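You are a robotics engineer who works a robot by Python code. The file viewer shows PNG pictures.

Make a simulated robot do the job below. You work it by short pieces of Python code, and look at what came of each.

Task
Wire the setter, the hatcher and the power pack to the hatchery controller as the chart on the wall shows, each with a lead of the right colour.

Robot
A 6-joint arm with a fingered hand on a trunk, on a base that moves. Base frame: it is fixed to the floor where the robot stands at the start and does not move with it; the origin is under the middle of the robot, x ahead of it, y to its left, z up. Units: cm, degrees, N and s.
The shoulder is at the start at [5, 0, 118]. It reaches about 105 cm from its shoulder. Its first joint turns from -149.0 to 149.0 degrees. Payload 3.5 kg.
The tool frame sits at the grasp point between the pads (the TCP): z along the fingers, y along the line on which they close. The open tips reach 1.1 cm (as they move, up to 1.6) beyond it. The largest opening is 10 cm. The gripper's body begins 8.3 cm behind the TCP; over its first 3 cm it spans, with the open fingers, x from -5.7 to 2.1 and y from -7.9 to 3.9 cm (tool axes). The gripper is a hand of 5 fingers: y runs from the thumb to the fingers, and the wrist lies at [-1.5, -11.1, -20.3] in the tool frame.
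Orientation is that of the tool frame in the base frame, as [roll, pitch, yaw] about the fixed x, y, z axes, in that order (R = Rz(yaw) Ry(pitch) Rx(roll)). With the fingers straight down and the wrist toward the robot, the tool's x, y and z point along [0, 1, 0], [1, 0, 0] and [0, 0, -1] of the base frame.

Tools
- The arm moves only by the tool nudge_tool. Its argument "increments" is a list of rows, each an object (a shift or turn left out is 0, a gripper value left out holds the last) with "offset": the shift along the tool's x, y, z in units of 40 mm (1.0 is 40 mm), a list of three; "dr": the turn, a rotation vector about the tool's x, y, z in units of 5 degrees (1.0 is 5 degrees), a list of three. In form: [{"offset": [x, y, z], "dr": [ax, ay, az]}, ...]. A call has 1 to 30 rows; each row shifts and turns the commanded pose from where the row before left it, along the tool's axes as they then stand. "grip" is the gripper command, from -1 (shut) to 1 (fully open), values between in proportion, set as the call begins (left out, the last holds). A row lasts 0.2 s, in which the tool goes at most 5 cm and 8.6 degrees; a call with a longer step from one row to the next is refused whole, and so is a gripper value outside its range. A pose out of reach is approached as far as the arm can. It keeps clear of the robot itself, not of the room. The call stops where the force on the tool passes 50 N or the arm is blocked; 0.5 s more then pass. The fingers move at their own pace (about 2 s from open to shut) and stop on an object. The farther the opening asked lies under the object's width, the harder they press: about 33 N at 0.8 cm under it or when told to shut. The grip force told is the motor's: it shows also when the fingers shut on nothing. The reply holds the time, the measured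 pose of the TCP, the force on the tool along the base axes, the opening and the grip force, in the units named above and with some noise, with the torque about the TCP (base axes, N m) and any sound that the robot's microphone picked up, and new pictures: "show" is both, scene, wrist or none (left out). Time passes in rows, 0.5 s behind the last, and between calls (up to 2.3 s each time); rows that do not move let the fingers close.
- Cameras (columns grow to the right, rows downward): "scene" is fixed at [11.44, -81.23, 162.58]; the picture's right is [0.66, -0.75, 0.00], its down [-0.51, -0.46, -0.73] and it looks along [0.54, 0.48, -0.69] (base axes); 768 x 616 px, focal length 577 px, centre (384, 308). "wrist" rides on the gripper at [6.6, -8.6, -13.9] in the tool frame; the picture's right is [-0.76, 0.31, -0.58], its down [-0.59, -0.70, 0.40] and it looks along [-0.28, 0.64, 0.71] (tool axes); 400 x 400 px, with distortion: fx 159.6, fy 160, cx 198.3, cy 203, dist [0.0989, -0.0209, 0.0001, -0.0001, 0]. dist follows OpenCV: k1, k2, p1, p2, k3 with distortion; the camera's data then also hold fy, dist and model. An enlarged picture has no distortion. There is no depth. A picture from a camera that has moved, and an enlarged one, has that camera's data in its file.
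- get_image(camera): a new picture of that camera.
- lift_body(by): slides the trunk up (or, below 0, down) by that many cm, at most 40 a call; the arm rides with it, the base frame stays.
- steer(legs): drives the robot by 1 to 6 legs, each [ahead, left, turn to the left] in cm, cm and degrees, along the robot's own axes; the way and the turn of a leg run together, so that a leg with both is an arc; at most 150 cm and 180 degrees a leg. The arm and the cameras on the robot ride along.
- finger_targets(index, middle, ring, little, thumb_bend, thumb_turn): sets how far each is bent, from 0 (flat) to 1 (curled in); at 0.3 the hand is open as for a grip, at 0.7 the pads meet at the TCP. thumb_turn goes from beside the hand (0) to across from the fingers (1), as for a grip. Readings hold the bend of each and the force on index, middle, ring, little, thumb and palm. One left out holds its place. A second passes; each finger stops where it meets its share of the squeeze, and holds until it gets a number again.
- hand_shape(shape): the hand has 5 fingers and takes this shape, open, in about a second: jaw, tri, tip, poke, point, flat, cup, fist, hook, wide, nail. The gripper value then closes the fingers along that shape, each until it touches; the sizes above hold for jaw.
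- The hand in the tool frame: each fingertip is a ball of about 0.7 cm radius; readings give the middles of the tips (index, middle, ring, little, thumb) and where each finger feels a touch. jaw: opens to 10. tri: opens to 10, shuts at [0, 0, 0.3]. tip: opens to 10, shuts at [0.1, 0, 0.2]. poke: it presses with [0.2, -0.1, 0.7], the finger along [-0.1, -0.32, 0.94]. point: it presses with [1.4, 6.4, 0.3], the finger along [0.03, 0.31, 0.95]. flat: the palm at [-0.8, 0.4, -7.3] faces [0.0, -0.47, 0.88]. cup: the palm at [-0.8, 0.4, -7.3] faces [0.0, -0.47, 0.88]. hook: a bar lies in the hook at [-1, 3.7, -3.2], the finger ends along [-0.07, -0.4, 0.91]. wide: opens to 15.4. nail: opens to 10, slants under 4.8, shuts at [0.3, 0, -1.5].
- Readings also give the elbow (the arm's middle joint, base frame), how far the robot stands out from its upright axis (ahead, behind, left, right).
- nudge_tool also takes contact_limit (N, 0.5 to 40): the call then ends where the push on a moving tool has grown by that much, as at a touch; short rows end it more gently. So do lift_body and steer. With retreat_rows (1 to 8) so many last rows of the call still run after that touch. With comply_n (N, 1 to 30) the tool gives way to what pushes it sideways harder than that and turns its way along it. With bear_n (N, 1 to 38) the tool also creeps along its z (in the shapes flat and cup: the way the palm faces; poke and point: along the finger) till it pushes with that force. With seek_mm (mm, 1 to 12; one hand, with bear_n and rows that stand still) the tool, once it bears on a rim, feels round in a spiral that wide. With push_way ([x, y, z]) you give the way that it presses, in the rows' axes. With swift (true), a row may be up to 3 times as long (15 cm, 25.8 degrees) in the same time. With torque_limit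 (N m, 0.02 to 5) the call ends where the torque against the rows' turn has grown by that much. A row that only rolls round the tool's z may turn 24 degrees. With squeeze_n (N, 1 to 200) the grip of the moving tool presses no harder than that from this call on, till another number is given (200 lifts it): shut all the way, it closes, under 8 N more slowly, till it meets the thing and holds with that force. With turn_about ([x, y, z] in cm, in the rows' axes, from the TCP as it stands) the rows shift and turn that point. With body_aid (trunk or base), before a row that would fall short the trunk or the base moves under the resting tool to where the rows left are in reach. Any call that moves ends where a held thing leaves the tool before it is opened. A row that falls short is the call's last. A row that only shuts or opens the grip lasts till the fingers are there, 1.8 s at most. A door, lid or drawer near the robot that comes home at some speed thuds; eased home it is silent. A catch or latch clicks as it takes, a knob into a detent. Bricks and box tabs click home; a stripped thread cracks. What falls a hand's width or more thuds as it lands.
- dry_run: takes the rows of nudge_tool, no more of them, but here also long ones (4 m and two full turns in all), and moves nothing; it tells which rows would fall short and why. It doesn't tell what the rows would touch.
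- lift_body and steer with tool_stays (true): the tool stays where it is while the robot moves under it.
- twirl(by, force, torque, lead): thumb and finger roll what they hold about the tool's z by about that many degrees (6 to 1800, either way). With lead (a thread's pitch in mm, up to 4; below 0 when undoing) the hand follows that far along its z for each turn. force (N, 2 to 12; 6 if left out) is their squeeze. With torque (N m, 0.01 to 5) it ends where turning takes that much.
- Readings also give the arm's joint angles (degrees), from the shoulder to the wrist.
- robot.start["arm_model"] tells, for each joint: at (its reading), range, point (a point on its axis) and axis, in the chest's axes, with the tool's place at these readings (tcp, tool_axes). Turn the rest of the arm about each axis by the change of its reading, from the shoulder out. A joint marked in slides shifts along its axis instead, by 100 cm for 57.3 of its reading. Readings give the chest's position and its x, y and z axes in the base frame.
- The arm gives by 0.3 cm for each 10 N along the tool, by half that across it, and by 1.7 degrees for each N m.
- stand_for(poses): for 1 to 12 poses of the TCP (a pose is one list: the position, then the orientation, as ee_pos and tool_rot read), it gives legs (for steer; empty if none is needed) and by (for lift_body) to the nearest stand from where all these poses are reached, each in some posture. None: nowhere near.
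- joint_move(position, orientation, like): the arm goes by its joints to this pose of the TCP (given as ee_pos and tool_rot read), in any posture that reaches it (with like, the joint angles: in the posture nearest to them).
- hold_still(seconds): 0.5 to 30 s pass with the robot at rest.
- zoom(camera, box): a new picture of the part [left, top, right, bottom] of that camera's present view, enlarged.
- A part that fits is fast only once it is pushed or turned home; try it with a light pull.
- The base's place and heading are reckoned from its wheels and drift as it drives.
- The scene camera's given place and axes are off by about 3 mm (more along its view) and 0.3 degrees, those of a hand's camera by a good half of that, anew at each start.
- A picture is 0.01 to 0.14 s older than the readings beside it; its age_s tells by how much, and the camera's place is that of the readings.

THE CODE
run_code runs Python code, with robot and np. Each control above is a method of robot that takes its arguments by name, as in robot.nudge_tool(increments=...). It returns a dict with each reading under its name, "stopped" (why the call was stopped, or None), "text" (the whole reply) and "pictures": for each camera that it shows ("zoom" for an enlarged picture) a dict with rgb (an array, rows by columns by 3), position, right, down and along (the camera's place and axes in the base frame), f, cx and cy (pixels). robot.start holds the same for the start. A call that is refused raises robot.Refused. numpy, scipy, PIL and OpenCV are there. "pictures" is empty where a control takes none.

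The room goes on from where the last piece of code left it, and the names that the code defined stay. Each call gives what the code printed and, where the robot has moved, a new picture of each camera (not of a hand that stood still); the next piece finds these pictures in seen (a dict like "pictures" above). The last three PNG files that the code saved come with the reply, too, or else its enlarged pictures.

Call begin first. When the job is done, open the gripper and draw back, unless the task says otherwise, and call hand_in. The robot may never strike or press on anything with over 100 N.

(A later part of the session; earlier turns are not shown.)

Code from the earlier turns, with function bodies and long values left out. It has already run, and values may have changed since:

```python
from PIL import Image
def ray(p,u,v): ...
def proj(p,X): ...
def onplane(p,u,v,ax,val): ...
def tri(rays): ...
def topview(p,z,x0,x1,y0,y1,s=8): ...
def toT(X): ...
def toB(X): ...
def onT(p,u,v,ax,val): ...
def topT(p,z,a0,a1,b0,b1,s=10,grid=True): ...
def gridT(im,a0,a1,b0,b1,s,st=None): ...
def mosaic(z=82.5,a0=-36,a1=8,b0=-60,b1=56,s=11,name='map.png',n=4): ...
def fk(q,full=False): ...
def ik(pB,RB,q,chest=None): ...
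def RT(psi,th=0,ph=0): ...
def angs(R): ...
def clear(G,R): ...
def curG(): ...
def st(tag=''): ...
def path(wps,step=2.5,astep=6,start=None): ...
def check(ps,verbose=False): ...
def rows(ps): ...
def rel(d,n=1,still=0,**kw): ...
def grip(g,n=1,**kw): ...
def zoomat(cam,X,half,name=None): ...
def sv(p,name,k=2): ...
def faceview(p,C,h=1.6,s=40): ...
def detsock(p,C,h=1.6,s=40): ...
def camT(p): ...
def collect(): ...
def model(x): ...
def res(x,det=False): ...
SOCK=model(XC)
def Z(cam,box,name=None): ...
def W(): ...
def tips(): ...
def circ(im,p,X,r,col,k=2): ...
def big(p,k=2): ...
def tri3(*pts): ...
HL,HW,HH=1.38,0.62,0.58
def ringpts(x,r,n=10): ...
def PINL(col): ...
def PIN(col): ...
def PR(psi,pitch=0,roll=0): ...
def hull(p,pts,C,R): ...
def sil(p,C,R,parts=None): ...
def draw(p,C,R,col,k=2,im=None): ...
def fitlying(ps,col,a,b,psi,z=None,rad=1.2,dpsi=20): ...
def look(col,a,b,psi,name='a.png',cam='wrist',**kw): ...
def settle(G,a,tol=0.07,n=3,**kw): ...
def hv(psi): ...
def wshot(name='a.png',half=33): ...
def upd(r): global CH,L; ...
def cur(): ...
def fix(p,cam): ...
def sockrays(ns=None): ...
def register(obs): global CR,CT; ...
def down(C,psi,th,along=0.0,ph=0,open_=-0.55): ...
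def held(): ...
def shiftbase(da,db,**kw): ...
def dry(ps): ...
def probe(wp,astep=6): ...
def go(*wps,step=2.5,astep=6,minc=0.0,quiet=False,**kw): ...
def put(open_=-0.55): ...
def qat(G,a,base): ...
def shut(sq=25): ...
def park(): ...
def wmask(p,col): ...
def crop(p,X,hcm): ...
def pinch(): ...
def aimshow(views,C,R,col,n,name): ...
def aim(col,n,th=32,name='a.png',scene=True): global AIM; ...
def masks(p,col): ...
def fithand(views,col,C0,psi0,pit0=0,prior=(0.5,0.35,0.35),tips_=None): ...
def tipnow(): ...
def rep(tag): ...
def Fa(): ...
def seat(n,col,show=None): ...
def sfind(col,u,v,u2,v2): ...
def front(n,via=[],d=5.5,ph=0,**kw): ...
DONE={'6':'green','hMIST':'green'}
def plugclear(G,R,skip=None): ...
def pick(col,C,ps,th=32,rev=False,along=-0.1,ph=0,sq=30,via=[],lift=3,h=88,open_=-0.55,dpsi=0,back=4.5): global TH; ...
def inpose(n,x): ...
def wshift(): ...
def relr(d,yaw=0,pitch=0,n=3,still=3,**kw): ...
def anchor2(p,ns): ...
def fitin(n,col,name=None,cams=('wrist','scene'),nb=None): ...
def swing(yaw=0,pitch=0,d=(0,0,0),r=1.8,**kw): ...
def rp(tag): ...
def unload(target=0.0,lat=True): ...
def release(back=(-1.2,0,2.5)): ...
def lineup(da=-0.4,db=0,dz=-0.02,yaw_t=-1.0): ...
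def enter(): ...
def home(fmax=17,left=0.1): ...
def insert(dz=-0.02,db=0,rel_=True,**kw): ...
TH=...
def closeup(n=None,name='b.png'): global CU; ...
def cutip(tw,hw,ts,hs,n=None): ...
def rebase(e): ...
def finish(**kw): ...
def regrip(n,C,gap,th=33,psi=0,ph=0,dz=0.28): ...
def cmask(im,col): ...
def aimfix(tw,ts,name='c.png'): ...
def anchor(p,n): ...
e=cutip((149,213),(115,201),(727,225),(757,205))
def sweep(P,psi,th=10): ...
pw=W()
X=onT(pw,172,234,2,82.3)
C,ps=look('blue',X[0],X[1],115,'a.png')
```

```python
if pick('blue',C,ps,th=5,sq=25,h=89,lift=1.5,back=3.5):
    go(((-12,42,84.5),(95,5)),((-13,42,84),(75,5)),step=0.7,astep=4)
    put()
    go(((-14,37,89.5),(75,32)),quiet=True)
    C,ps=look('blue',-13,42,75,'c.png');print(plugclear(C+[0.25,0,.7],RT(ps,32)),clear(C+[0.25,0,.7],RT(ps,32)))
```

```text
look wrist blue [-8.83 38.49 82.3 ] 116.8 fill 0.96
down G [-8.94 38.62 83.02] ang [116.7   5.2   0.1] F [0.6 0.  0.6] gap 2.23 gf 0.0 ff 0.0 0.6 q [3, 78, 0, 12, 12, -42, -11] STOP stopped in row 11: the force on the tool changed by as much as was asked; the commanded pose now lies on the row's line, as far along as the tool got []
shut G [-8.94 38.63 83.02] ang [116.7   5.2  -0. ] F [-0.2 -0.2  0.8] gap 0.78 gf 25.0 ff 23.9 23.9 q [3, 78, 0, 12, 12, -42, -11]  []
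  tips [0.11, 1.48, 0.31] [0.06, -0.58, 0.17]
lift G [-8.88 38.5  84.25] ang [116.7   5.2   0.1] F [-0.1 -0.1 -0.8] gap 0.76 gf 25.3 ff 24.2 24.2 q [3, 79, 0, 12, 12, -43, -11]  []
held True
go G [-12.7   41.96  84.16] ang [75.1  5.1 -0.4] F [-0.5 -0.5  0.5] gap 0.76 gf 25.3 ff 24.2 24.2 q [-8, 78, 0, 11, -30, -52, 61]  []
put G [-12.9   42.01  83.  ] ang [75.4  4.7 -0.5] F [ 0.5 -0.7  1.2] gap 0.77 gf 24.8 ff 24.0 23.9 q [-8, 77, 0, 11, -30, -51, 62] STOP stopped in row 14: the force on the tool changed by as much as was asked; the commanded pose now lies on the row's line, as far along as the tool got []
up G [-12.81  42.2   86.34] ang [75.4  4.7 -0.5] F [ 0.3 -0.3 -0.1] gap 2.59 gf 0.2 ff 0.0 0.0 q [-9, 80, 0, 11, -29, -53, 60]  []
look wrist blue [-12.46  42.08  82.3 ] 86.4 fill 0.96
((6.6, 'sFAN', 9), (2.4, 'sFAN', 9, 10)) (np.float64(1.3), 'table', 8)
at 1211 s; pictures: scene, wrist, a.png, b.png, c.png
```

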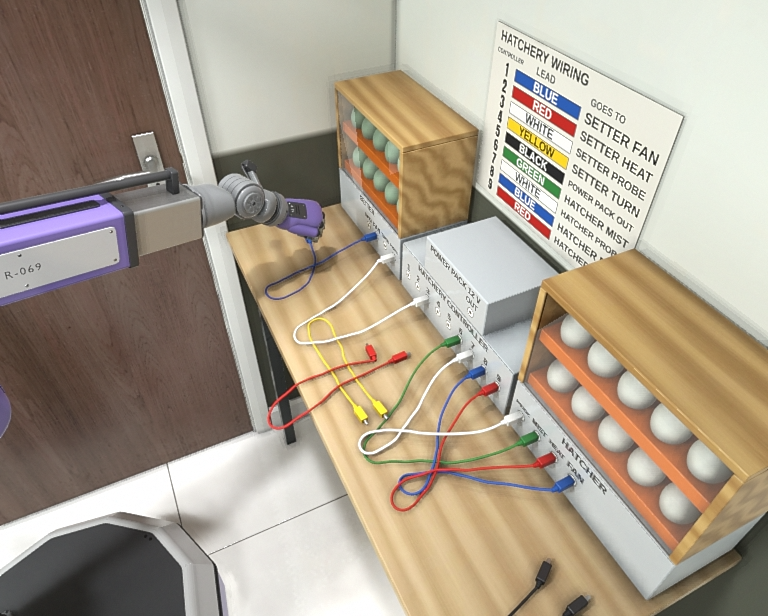

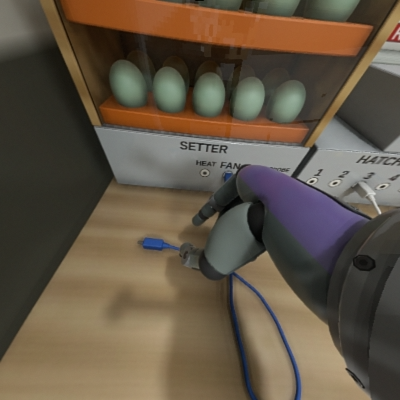

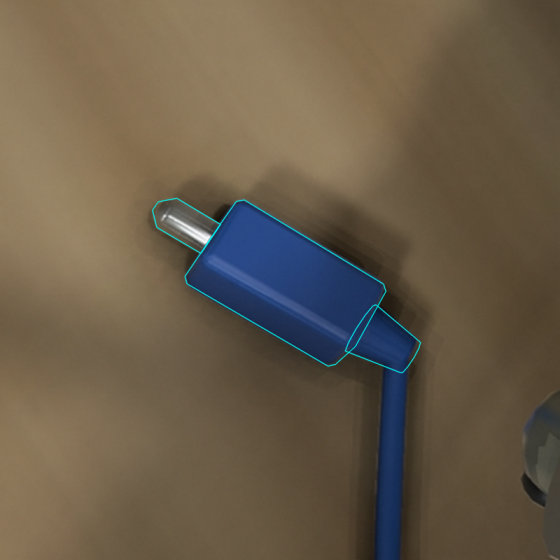

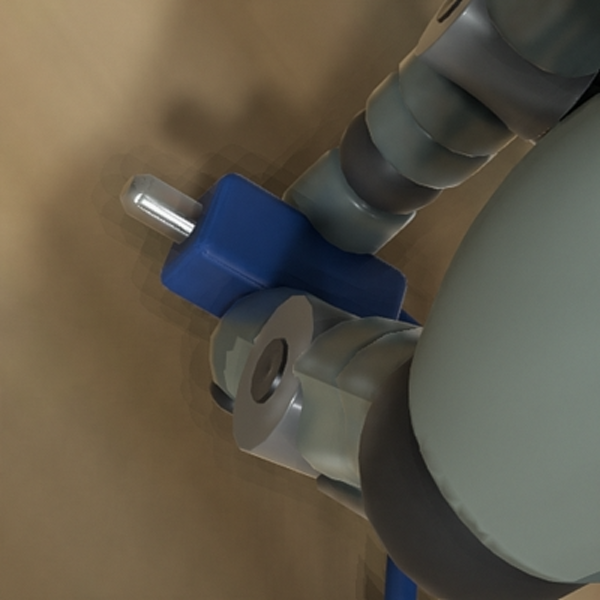

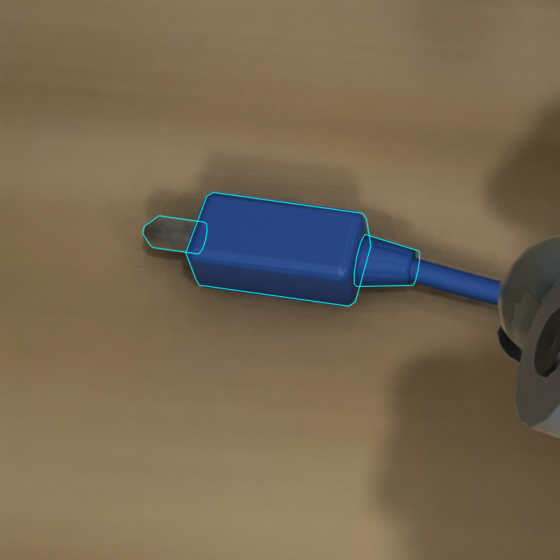

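```python
if pick('blue',C,ps,h=89.5):
    front('1',via=[((-14,40,94),(70,32)),((-14,28,96),(35,32)),((-11,18,95),(5,32)),((-7,16.4,91),(0,32))],d=5.4)
    aim('blue','1',th=TH,name='a.png')
    AIM['an']=(AIM['an'][0],min(AIM['an'][1],2),0)
```

```text
look wrist blue [-12.52  42.21  82.3 ] 86.3 fill 0.96
down G [-12.31  42.04  83.02] ang [86.1 32.   0.3] F [-0.6 -0.4  2. ] gap 2.34 gf 0.1 ff 0.0 2.0 q [0, 74, 0, 9, 14, -27, 28] STOP stopped in row 11: the force on the tool changed by as much as was asked; the commanded pose now lies on the row's line, as far along as the tool got []
shut G [-12.39  41.96  83.01] ang [86.  32.   0.2] F [-0.2 -0.   0.1] gap 1.61 gf 13.7 ff 11.8 11.7 q [0, 73, 0, 9, 14, -27, 28]  []
  tips [0.11, 1.12, 0.32] [0.08, -0.96, 0.22]
lift G [-12.14  42.07  86.05] ang [86.  32.   0.2] F [0.3 0.  0.1] gap 0.78 gf 13.8 ff 11.8 11.7 q [0, 76, 0, 9, 13, -30, 29]  []
held True
go G [-5.35 16.38 87.19] ang [-0.  32.5 -0.3] F [ 0.1 -0.1 -0.6] gap 0.67 gf 13.2 ff 11.7 11.7 q [5, 78, 0, 11, -49, -69, 134]  []
aim 1 anchors [-0.17 -0.04 -0.06] [ 0.04 -0.03 -0.  ] C-pinch [-0.05  0.08 -0.77] ang [ 1.8  0.1 -1.4] tip-sock [-3.01  0.46  0.07]
at 1232 s; pictures: scene, wrist, b.png, a.png
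```

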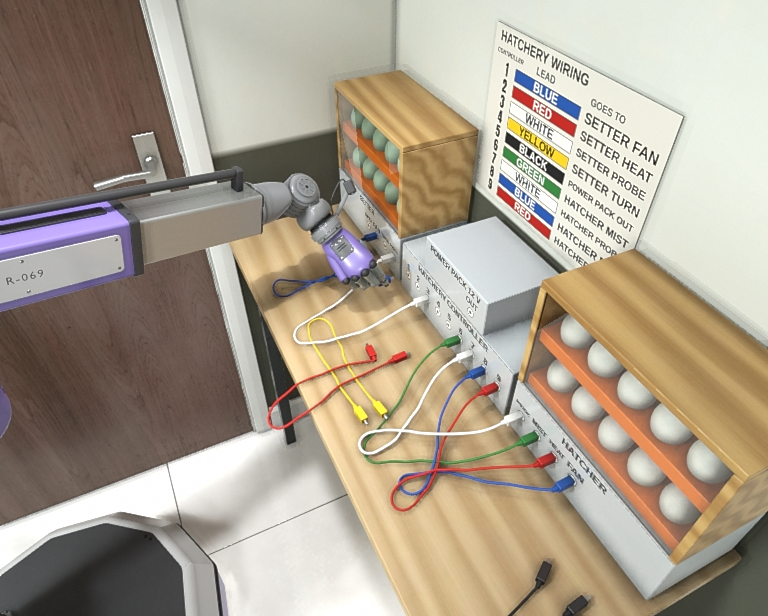

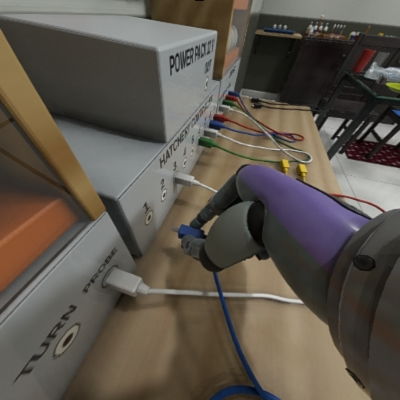

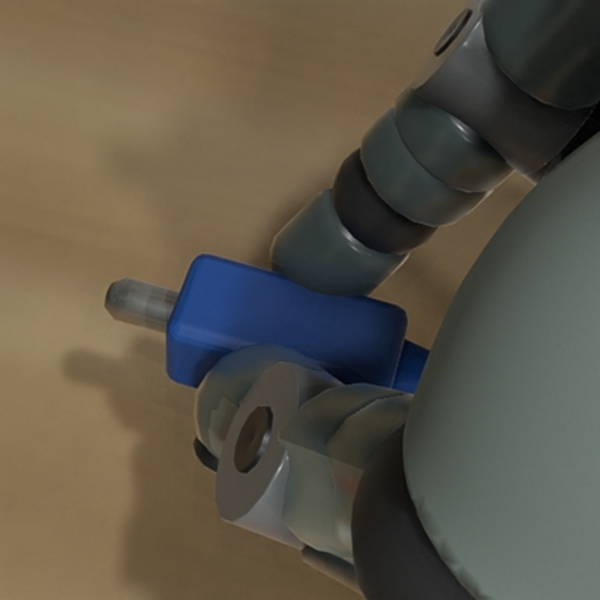

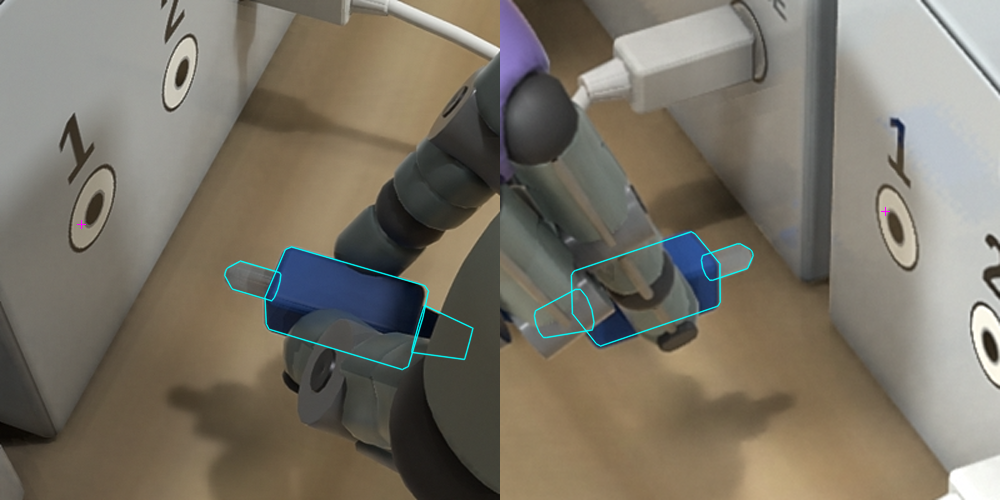

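```python
lineup(da=-0.4);closeup();print(tipnow()-SOCK[AIM['n']])
```

```text
[-0.55  0.03 -0.16]
at 1235 s; pictures: scene, wrist, b.png
```

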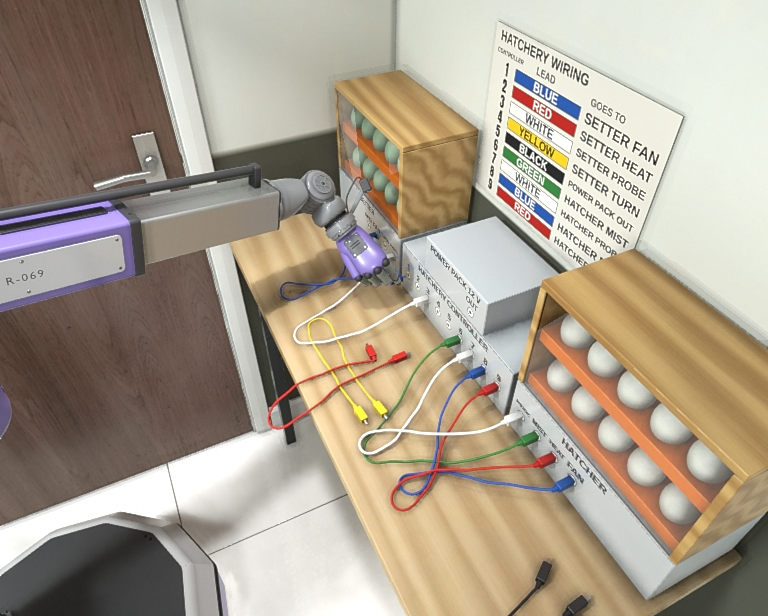

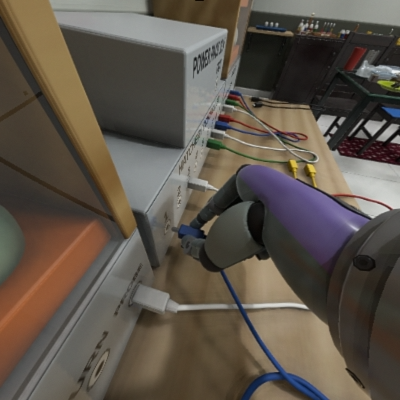

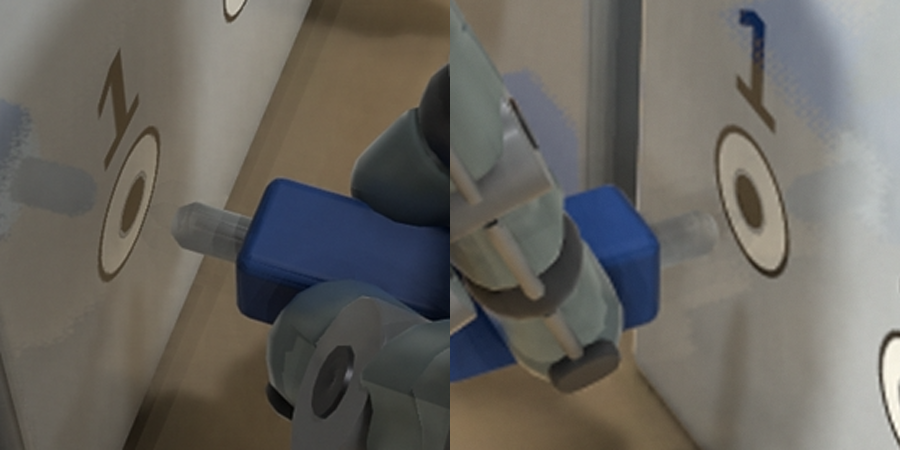

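```python
e=cutip((173,220),(133,204),(720,230),(748,202))
relr((0.2,-e[1],-e[2]),n=2);rebase([e[0]+0.2,0,0])
enter();finish()
go(((-12,24,96),(10,30)),((-14,32,96),(50,25)),quiet=True)
Image.fromarray(topT(zoomat('scene',(-16,8,82),105),82.3,-38,3,-18,35,18)).save('a.png')
```

```text
tip [-0.42 -0.08 -0.22] [0.02, 0.02]
enter tip [0.28 0.15 0.  ] F [-1.8  0.5 -0.2] ff 25.8 25.9 tips [0.05, 0.96, 0.19] [0.05, -1.11, 0.3] stopped in row 13: the force on the tool []
  d 0.62 F [-3.7  0.6  0.2] tx 0.17
  d 0.61 F [-8.9  0.5  1.2] tx 0.09
  d 0.67 F [-12.2  -0.6   0.7] tx 0.09
  d 0.74 F [-16.6  -2.1   1.4] tx -0.08
  d 1.16 F [-14.1  -3.2   3.8] tx -0.54
  d 1.23 F [-15.1  -3.    3.5] tx -0.54
  d 1.43 F [-17.2  -2.2   4.8] tx -0.85
pull G-S [-1.39  0.01  0.81] F [ 2.4  1.1 -0.1] M [ 0.02 -0.03 -0.07] ff 20.7 20.7 tips [0.16, 1.2, 0.28] [-0.41, -0.86, 0.28] 
back G-S [-1.07  0.04  1.04] F [-6.8 -1.5  0.8] M [-0.02  0.01 -0.13] ff 29.0 28.3 tips [0.16, 1.2, 0.27] [-0.57, -0.82, 0.07] 
seat 1 blue gap 0.54 side -0.08 roll -11
at 1278 s; pictures: scene, wrist, b.png, a.png
```

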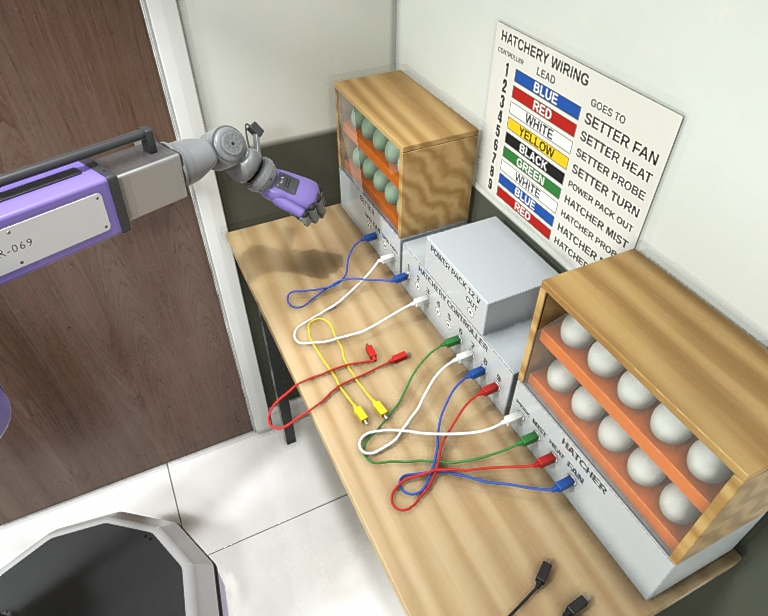

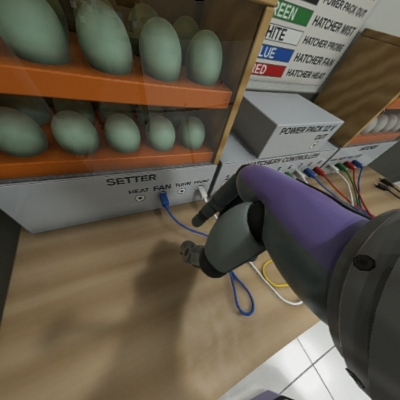

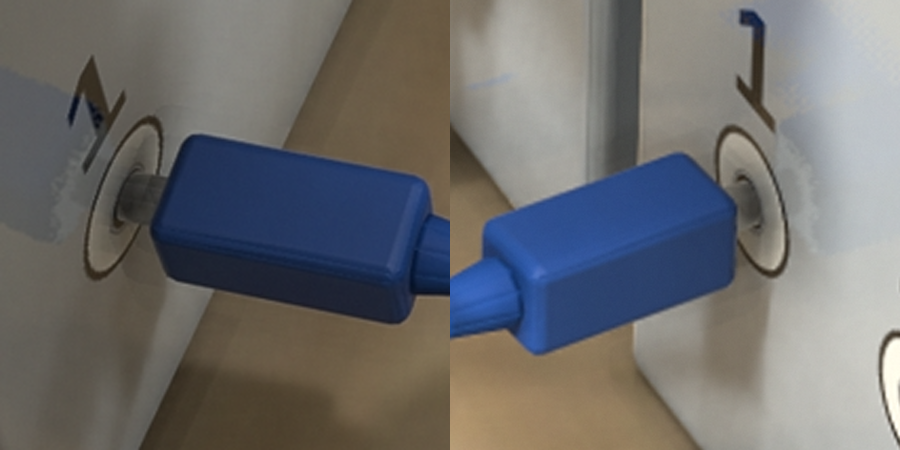

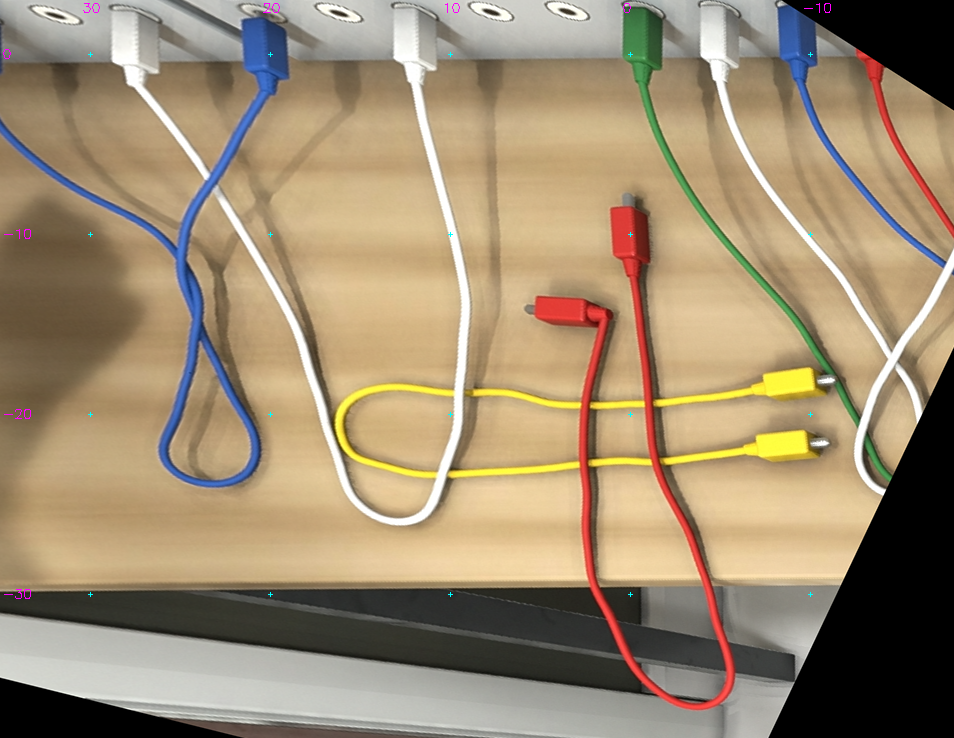

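```python
del DONE['1']
go(((-10,20,94),(10,32)),((-7,16.3,92),(0,32)),quiet=True)
x,C=fitin('1','blue','a.png',nb=['2','sTURN']);print(C)
regrip('1',C,x[0],psi=2,dz=0.35)
for i in range(6):
    relr((0,0.08,0),n=2,yaw=-0.7);rp('left')
    if Fa()[1]<-1.5:break
closeup()
```

```text
anchor None
in 1 gap 0.44 yaw 4.9 pitch -2.3 roll 0
[-1.84 15.91 86.45]
go G [-2.17 16.07 86.65] ang [ 1.9 32.9  0.1] F [-0.4 -0.5  0.2] gap 2.41 gf 0.0 ff 0.1 0.0 q [6, 78, 0, 13, -49, -66, 132]  []
shut G [-2.15 16.04 86.63] ang [ 1.9 32.9  0. ] F [-0.1  0.1  0.1] gap 1.68 gf 29.9 ff 21.2 21.0 q [6, 78, 0, 13, -49, -66, 132]  []
  tips [0.1, 1.46, 0.28] [-0.02, -0.69, 0.23]
regrip G-S [-2.13 -0.04  0.27] F [-0.1 -0.4  0.1] M [ 0.01  0.02 -0.02] ff 27.3 26.9 tips [0.1, 1.46, 0.28] [-0.05, -0.73, 0.11] 
left G-S [-2.15 -0.02  0.28] F [ 1.5 -0.1  0.2] M [ 0.02 -0.02  0.  ] ff 27.2 26.7 tips [0.08, 1.31, 0.22] [-0.05, -0.73, 0.11] 
left G-S [-2.14  0.03  0.32] F [ 0.4 -0.6 -0.1] M [ 0.01  0.02 -0.02] ff 26.8 26.2 tips [0.08, 1.31, 0.22] [0.06, -0.76, 0.21] 
left G-S [-2.14  0.24  0.31] F [-2.1 -1.  -0.8] M [ 0.03 -0.01 -0.05] ff 27.0 26.1 tips [0.08, 1.31, 0.22] [0.06, -0.76, 0.21] 
left G-S [-2.22  0.21  0.24] F [ 0.2 -0.7  0. ] M [-0.   -0.04 -0.03] ff 25.7 24.6 tips [0.1, 1.38, 0.26] [0.06, -0.76, 0.21] 
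left G-S [-2.08  0.37  0.33] F [ 1.3 -0.8 -0.1] M [-0.    0.01 -0.01] ff 25.4 24.4 tips [0.1, 1.38, 0.26] [0.06, -0.76, 0.21] 
left G-S [-2.05  0.4   0.31] F [-1.1 -1.6  0.3] M [ 0.02  0.02 -0.04] ff 25.5 24.0 tips [0.1, 1.38, 0.26] [0.06, -0.76, 0.21]
at 1293 s; pictures: scene, wrist, a.png, b.png
```

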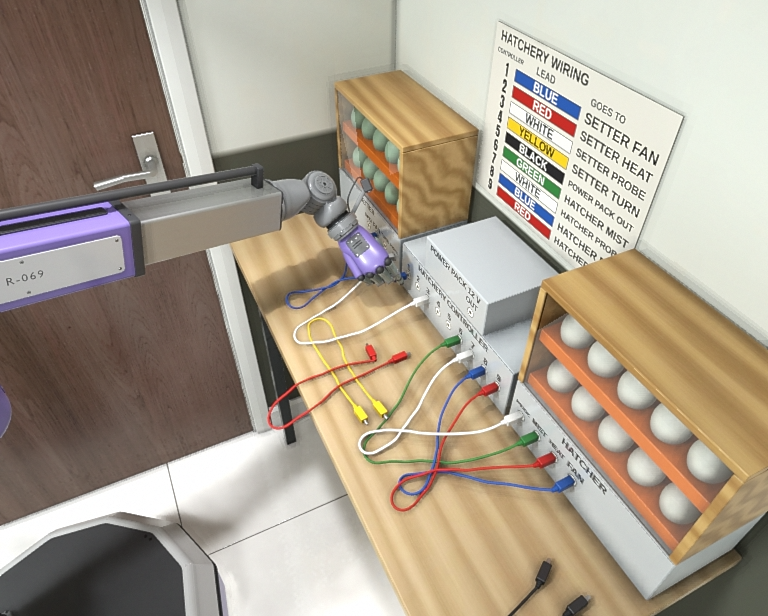

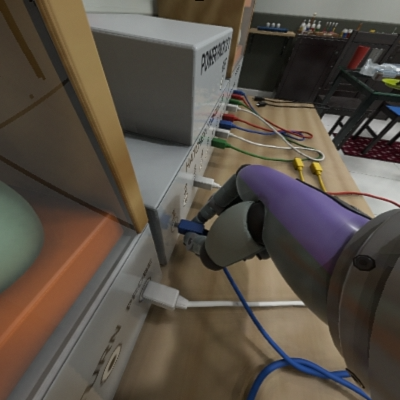

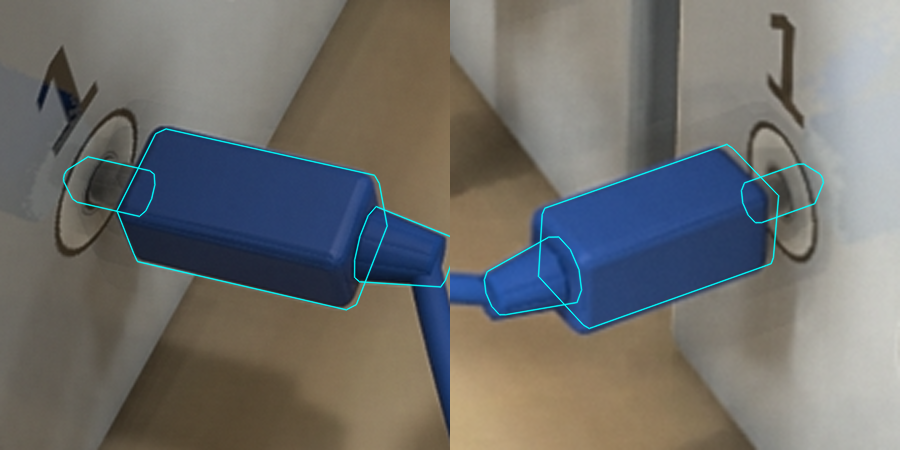

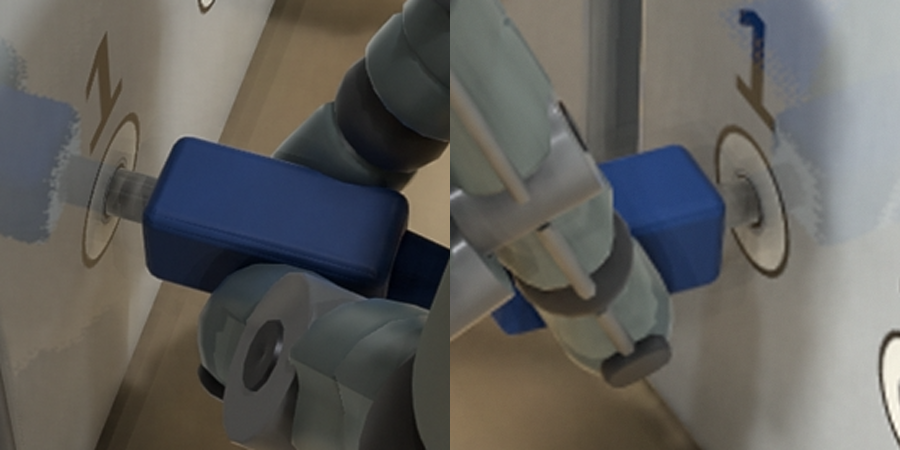

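```python
def home(fmax=17,left=0.15):
    full=PINL(AIM['col'])-HL;fix_=0
    relr((0.05,left,0),n=2)
    for i in range(20):
        F=Fa();bias=0.05 if F[1]>-0.8 else (-0.03 if F[1]<-3 else 0)
        relr((0.2,bias,-0.02 if F[2]<2 else 0.01),n=2);F=Fa();d=(tipnow()-SOCK[AIM['n']])[0];tx=L['fingertips'][4][0]-L['fingertips'][0][0]
        print('  d %.2f F'%d,F.round(1),'tx %.2f'%tx)
        if F[0]<-9 and d<0.2: print('ON RIM?');return False
        if F[0]<-fmax+1 or tx<-0.45:
            if d>full+0.05+max(0,-tx)*0.7: return True
            if fix_>=2: print('JAMMED?');return False
            fix_+=1;relr((-0.4,0.12,0),n=3);print('  eased',Fa().round(1))
        if not held() or d>full+0.8: print('SLIPPED?');return False
    return False
rebase([0.42,0,0]);finish(left=0.0)
```

```text
d 0.39 F [-3.9 -2.3 -0.5] tx -0.10
  d 0.47 F [-8.  -2.6  0.2] tx -0.10
  d 0.74 F [-10.4  -2.6  -0.1] tx -0.14
  d 1.00 F [-10.1  -2.5   0. ] tx -0.18
  d 1.07 F [-10.8  -3.5   0.2] tx -0.18
  d 1.14 F [-12.7  -3.6  -0.2] tx -0.29
  d 1.24 F [-15.4  -4.1   0. ] tx -0.29
  d 1.42 F [-15.8  -1.8   0. ] tx -0.49
pull G-S [-1.31  0.34  0.26] F [ 3.3 -1.7  0.3] M [ 0.04 -0.04  0.04] ff 26.8 25.5 tips [0.01, 1.45, 0.29] [-0.14, -0.72, 0.17] 
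back G-S [-1.15  0.2   0.34] F [-6.9  0.9  0.4] M [ 0.01  0.   -0.05] ff 26.2 27.1 tips [0.01, 1.45, 0.29] [-0.34, -0.68, 0.05] 
seat 1 blue gap 0.06 side 0.06 roll -3
at 1321 s; pictures: scene, wrist, b.png
```

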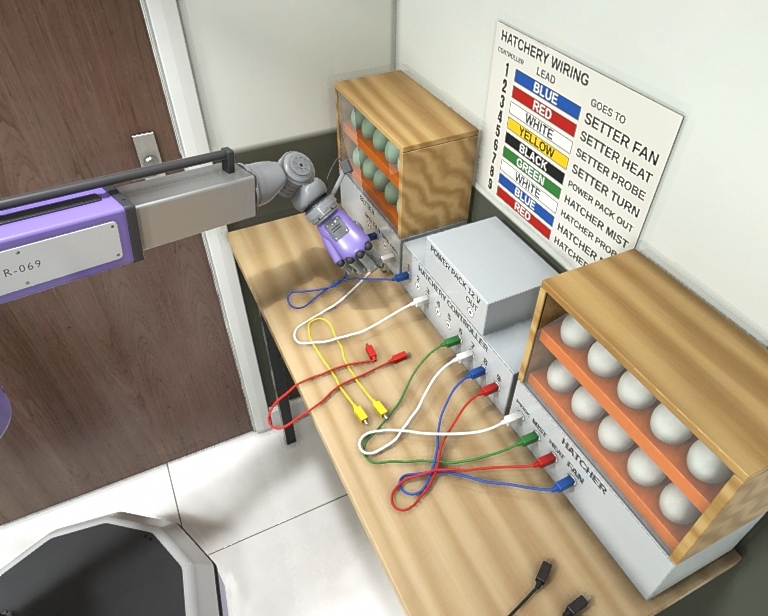

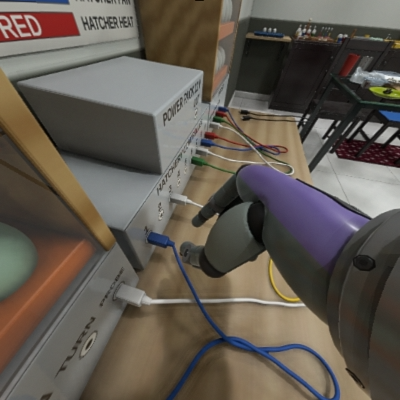

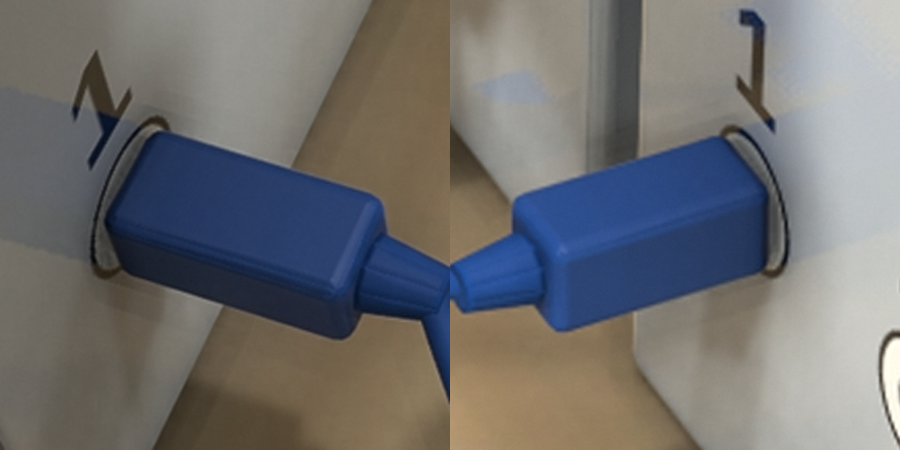

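```python
import inspect
st()
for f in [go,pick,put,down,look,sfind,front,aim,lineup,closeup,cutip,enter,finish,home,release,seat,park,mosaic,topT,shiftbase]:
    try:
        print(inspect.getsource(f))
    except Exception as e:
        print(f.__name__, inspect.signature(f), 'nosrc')
p=robot.get_image(camera='scene')['pictures']['scene']
sv(p,'sc',2)
```

```text
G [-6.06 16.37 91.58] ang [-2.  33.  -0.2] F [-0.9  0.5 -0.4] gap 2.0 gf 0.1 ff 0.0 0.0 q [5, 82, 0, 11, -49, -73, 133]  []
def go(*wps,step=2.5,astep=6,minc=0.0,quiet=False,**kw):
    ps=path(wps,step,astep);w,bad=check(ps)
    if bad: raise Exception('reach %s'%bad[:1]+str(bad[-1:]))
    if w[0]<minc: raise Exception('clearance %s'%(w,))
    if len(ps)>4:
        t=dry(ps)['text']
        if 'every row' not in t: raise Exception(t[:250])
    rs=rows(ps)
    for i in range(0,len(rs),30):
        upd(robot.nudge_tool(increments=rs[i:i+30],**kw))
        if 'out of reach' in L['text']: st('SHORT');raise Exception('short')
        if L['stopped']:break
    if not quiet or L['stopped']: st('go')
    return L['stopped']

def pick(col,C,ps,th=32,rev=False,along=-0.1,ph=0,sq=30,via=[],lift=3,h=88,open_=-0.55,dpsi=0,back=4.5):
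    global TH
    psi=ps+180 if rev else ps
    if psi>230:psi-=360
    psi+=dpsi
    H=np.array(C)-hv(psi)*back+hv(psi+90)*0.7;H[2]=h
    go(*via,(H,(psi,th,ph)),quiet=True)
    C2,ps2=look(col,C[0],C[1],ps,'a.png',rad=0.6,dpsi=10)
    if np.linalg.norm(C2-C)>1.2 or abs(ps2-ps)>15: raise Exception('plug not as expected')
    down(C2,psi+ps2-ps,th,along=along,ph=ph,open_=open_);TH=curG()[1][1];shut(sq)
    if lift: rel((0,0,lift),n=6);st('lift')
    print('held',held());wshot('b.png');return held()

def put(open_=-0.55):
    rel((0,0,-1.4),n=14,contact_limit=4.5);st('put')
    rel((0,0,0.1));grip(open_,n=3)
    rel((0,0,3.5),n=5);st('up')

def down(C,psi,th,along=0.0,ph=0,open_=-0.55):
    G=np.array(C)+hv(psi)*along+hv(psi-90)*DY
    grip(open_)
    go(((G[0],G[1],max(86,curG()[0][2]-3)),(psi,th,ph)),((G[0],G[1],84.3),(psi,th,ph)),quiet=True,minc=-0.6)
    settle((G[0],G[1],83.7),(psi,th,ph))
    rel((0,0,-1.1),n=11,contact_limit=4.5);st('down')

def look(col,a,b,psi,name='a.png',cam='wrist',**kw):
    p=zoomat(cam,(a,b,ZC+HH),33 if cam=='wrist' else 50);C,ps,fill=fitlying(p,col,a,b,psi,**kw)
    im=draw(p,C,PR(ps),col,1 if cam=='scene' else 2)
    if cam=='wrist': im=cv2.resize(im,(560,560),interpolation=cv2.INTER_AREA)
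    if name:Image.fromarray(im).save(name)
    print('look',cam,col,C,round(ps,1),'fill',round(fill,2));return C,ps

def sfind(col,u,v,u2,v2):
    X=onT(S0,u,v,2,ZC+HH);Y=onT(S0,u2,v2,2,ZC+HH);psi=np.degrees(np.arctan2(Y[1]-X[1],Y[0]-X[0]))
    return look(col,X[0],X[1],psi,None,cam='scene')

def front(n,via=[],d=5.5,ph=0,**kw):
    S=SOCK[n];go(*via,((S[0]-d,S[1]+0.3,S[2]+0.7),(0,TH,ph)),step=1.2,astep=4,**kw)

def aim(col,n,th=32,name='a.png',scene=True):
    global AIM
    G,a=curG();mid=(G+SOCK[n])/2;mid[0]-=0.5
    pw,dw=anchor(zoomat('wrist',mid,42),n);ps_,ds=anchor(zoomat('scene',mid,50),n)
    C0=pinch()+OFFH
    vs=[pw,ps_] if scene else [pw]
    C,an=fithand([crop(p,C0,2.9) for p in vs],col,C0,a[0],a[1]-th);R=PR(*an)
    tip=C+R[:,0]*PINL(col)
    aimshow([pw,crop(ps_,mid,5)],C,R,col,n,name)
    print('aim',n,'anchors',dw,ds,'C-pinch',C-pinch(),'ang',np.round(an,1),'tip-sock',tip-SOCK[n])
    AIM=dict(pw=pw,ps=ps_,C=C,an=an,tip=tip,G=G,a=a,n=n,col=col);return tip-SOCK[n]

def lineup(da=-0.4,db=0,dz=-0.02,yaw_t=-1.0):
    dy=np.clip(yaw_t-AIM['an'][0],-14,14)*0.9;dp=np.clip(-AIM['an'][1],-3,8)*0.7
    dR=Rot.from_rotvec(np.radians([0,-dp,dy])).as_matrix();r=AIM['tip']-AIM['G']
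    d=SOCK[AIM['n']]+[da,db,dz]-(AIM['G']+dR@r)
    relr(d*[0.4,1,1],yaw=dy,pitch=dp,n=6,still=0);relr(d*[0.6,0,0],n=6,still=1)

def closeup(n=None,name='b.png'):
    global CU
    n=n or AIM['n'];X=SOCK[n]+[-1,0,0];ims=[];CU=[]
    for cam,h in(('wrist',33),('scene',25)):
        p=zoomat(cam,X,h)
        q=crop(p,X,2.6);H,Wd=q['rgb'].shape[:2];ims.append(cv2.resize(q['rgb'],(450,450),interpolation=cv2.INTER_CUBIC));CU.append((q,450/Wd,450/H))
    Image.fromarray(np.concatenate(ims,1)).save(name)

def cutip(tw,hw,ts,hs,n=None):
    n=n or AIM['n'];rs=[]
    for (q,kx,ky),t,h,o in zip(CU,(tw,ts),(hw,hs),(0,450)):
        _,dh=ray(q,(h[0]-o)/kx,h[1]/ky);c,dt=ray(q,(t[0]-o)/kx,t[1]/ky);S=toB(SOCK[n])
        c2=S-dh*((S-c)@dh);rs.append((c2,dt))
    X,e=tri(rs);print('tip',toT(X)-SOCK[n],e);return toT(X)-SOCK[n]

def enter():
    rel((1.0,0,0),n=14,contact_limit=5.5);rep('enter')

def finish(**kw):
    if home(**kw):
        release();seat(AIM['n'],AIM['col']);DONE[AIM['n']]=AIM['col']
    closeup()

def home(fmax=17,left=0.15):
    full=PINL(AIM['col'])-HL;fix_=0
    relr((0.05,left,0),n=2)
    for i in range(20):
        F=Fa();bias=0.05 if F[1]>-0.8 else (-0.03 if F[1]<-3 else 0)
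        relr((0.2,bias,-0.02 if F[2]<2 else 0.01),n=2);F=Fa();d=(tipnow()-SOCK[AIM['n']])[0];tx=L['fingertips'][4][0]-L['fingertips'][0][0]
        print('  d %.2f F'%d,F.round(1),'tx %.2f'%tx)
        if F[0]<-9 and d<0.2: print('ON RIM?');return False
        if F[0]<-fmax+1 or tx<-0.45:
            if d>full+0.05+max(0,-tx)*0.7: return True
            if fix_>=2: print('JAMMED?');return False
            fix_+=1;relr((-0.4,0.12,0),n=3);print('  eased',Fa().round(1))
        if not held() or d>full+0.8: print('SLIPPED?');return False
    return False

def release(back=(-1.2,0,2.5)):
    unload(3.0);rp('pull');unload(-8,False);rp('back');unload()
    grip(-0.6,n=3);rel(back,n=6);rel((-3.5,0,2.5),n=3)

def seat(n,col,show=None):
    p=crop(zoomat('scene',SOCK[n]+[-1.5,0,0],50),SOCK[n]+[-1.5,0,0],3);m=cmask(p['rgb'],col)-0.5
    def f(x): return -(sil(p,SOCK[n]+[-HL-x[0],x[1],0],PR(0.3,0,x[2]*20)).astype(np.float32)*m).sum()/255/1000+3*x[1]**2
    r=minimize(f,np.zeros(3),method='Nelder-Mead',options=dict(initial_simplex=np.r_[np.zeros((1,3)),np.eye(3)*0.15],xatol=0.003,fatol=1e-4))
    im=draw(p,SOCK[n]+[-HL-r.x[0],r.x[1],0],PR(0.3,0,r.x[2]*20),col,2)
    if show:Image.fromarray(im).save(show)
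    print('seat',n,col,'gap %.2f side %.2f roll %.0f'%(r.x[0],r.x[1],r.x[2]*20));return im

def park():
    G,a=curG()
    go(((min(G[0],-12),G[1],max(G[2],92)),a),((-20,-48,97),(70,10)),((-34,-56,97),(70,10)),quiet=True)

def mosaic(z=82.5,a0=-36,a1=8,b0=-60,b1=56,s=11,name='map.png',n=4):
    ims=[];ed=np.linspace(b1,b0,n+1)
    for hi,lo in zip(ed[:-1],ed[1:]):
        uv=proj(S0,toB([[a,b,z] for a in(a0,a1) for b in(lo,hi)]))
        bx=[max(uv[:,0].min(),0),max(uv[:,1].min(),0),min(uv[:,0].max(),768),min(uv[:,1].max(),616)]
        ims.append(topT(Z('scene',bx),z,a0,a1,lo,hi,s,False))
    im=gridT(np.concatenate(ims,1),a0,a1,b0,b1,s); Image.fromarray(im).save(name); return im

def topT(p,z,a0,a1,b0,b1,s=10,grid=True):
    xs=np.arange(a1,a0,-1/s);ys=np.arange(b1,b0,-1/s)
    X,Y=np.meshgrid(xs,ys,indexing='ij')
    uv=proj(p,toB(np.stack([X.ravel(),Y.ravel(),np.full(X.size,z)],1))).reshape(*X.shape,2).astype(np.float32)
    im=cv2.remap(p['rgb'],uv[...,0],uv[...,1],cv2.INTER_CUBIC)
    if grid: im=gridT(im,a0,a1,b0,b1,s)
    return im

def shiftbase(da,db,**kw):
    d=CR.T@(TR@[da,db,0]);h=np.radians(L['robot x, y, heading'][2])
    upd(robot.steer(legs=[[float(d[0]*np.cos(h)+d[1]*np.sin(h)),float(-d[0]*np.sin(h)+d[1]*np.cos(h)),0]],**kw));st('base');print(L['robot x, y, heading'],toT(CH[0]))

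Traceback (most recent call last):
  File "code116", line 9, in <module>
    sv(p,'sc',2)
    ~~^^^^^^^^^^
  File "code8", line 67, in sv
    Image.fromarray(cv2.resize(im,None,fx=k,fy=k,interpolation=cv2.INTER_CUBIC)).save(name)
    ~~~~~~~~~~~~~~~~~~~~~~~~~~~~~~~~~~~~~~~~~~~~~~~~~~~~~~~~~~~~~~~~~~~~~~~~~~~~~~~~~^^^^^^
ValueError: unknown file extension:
at 1321 s; pictures: none, as the robot has not moved
```

```python
sv(p,'sc.png',2)
mosaic(a0=-42)
```

```text
at 1321 s; pictures: sc.png, map.png
```

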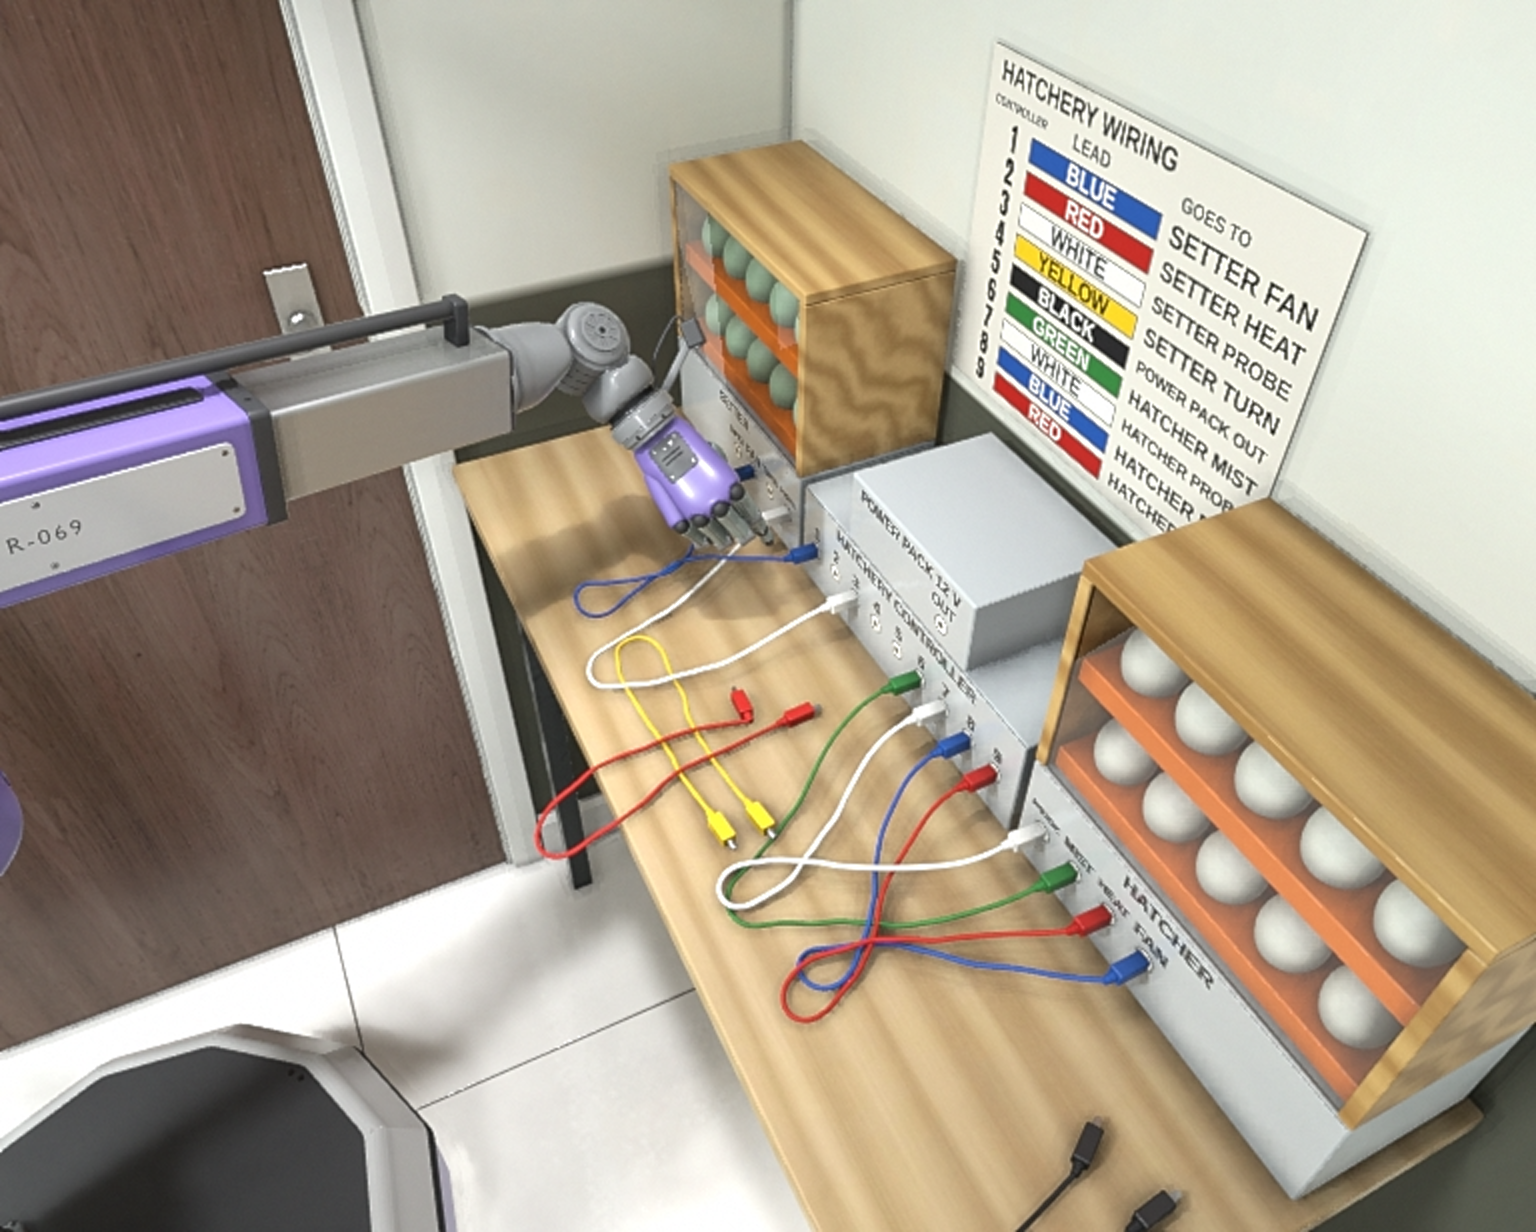

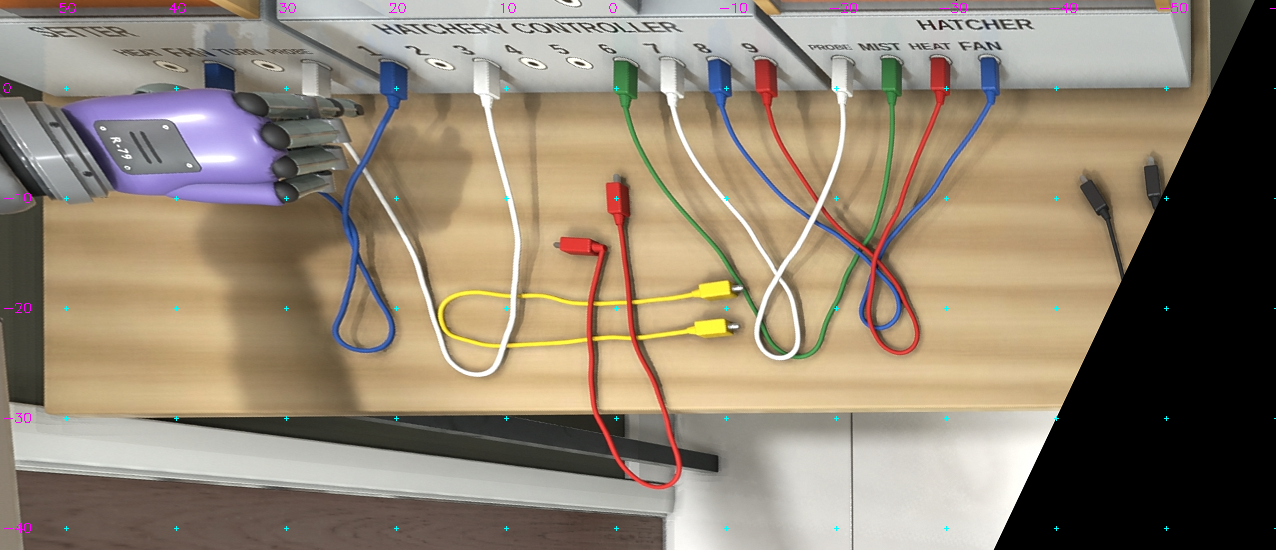

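```python
C,ps=sfind('red',742/2,703/2,736/2,688/2)
print(C,ps)
pick('red',C,ps,via=[((-12,12,93),(20,32))],lift=3)
```

```text
look scene red [-14.29   3.42  82.3 ] 85.4 fill 0.97
[-14.29   3.42  82.3 ] 85.44633290191672
look wrist red [-14.06   3.46  82.3 ] 86.0 fill 0.96
down G [-13.88   3.34  83.06] ang [86.1 32.4  0.4] F [-0.6  1.2  1.8] gap 2.2 gf 0.0 ff 0.1 1.9 q [38, 72, 0, 7, 47, -47, -26] STOP stopped in row 11: the force on the tool changed by as much as was asked; the commanded pose now lies on the row's line, as far along as the tool got []
shut G [-13.86   3.28  82.92] ang [86.1 32.3  0.3] F [-0.3  0.   0. ] gap 1.08 gf 13.2 ff 12.0 12.0 q [38, 72, 0, 7, 47, -47, -26]  []
  tips [0.11, 1.36, 0.31] [0.12, -0.95, 0.28]
lift G [-13.94   3.4   85.81] ang [86.1 32.3  0.3] F [-0.5  0.4 -0.4] gap 1.08 gf 13.6 ff 11.9 11.9 q [38, 75, 0, 6, 46, -49, -23]  []
held True
at 1337 s; pictures: scene, wrist, a.png, b.png
```

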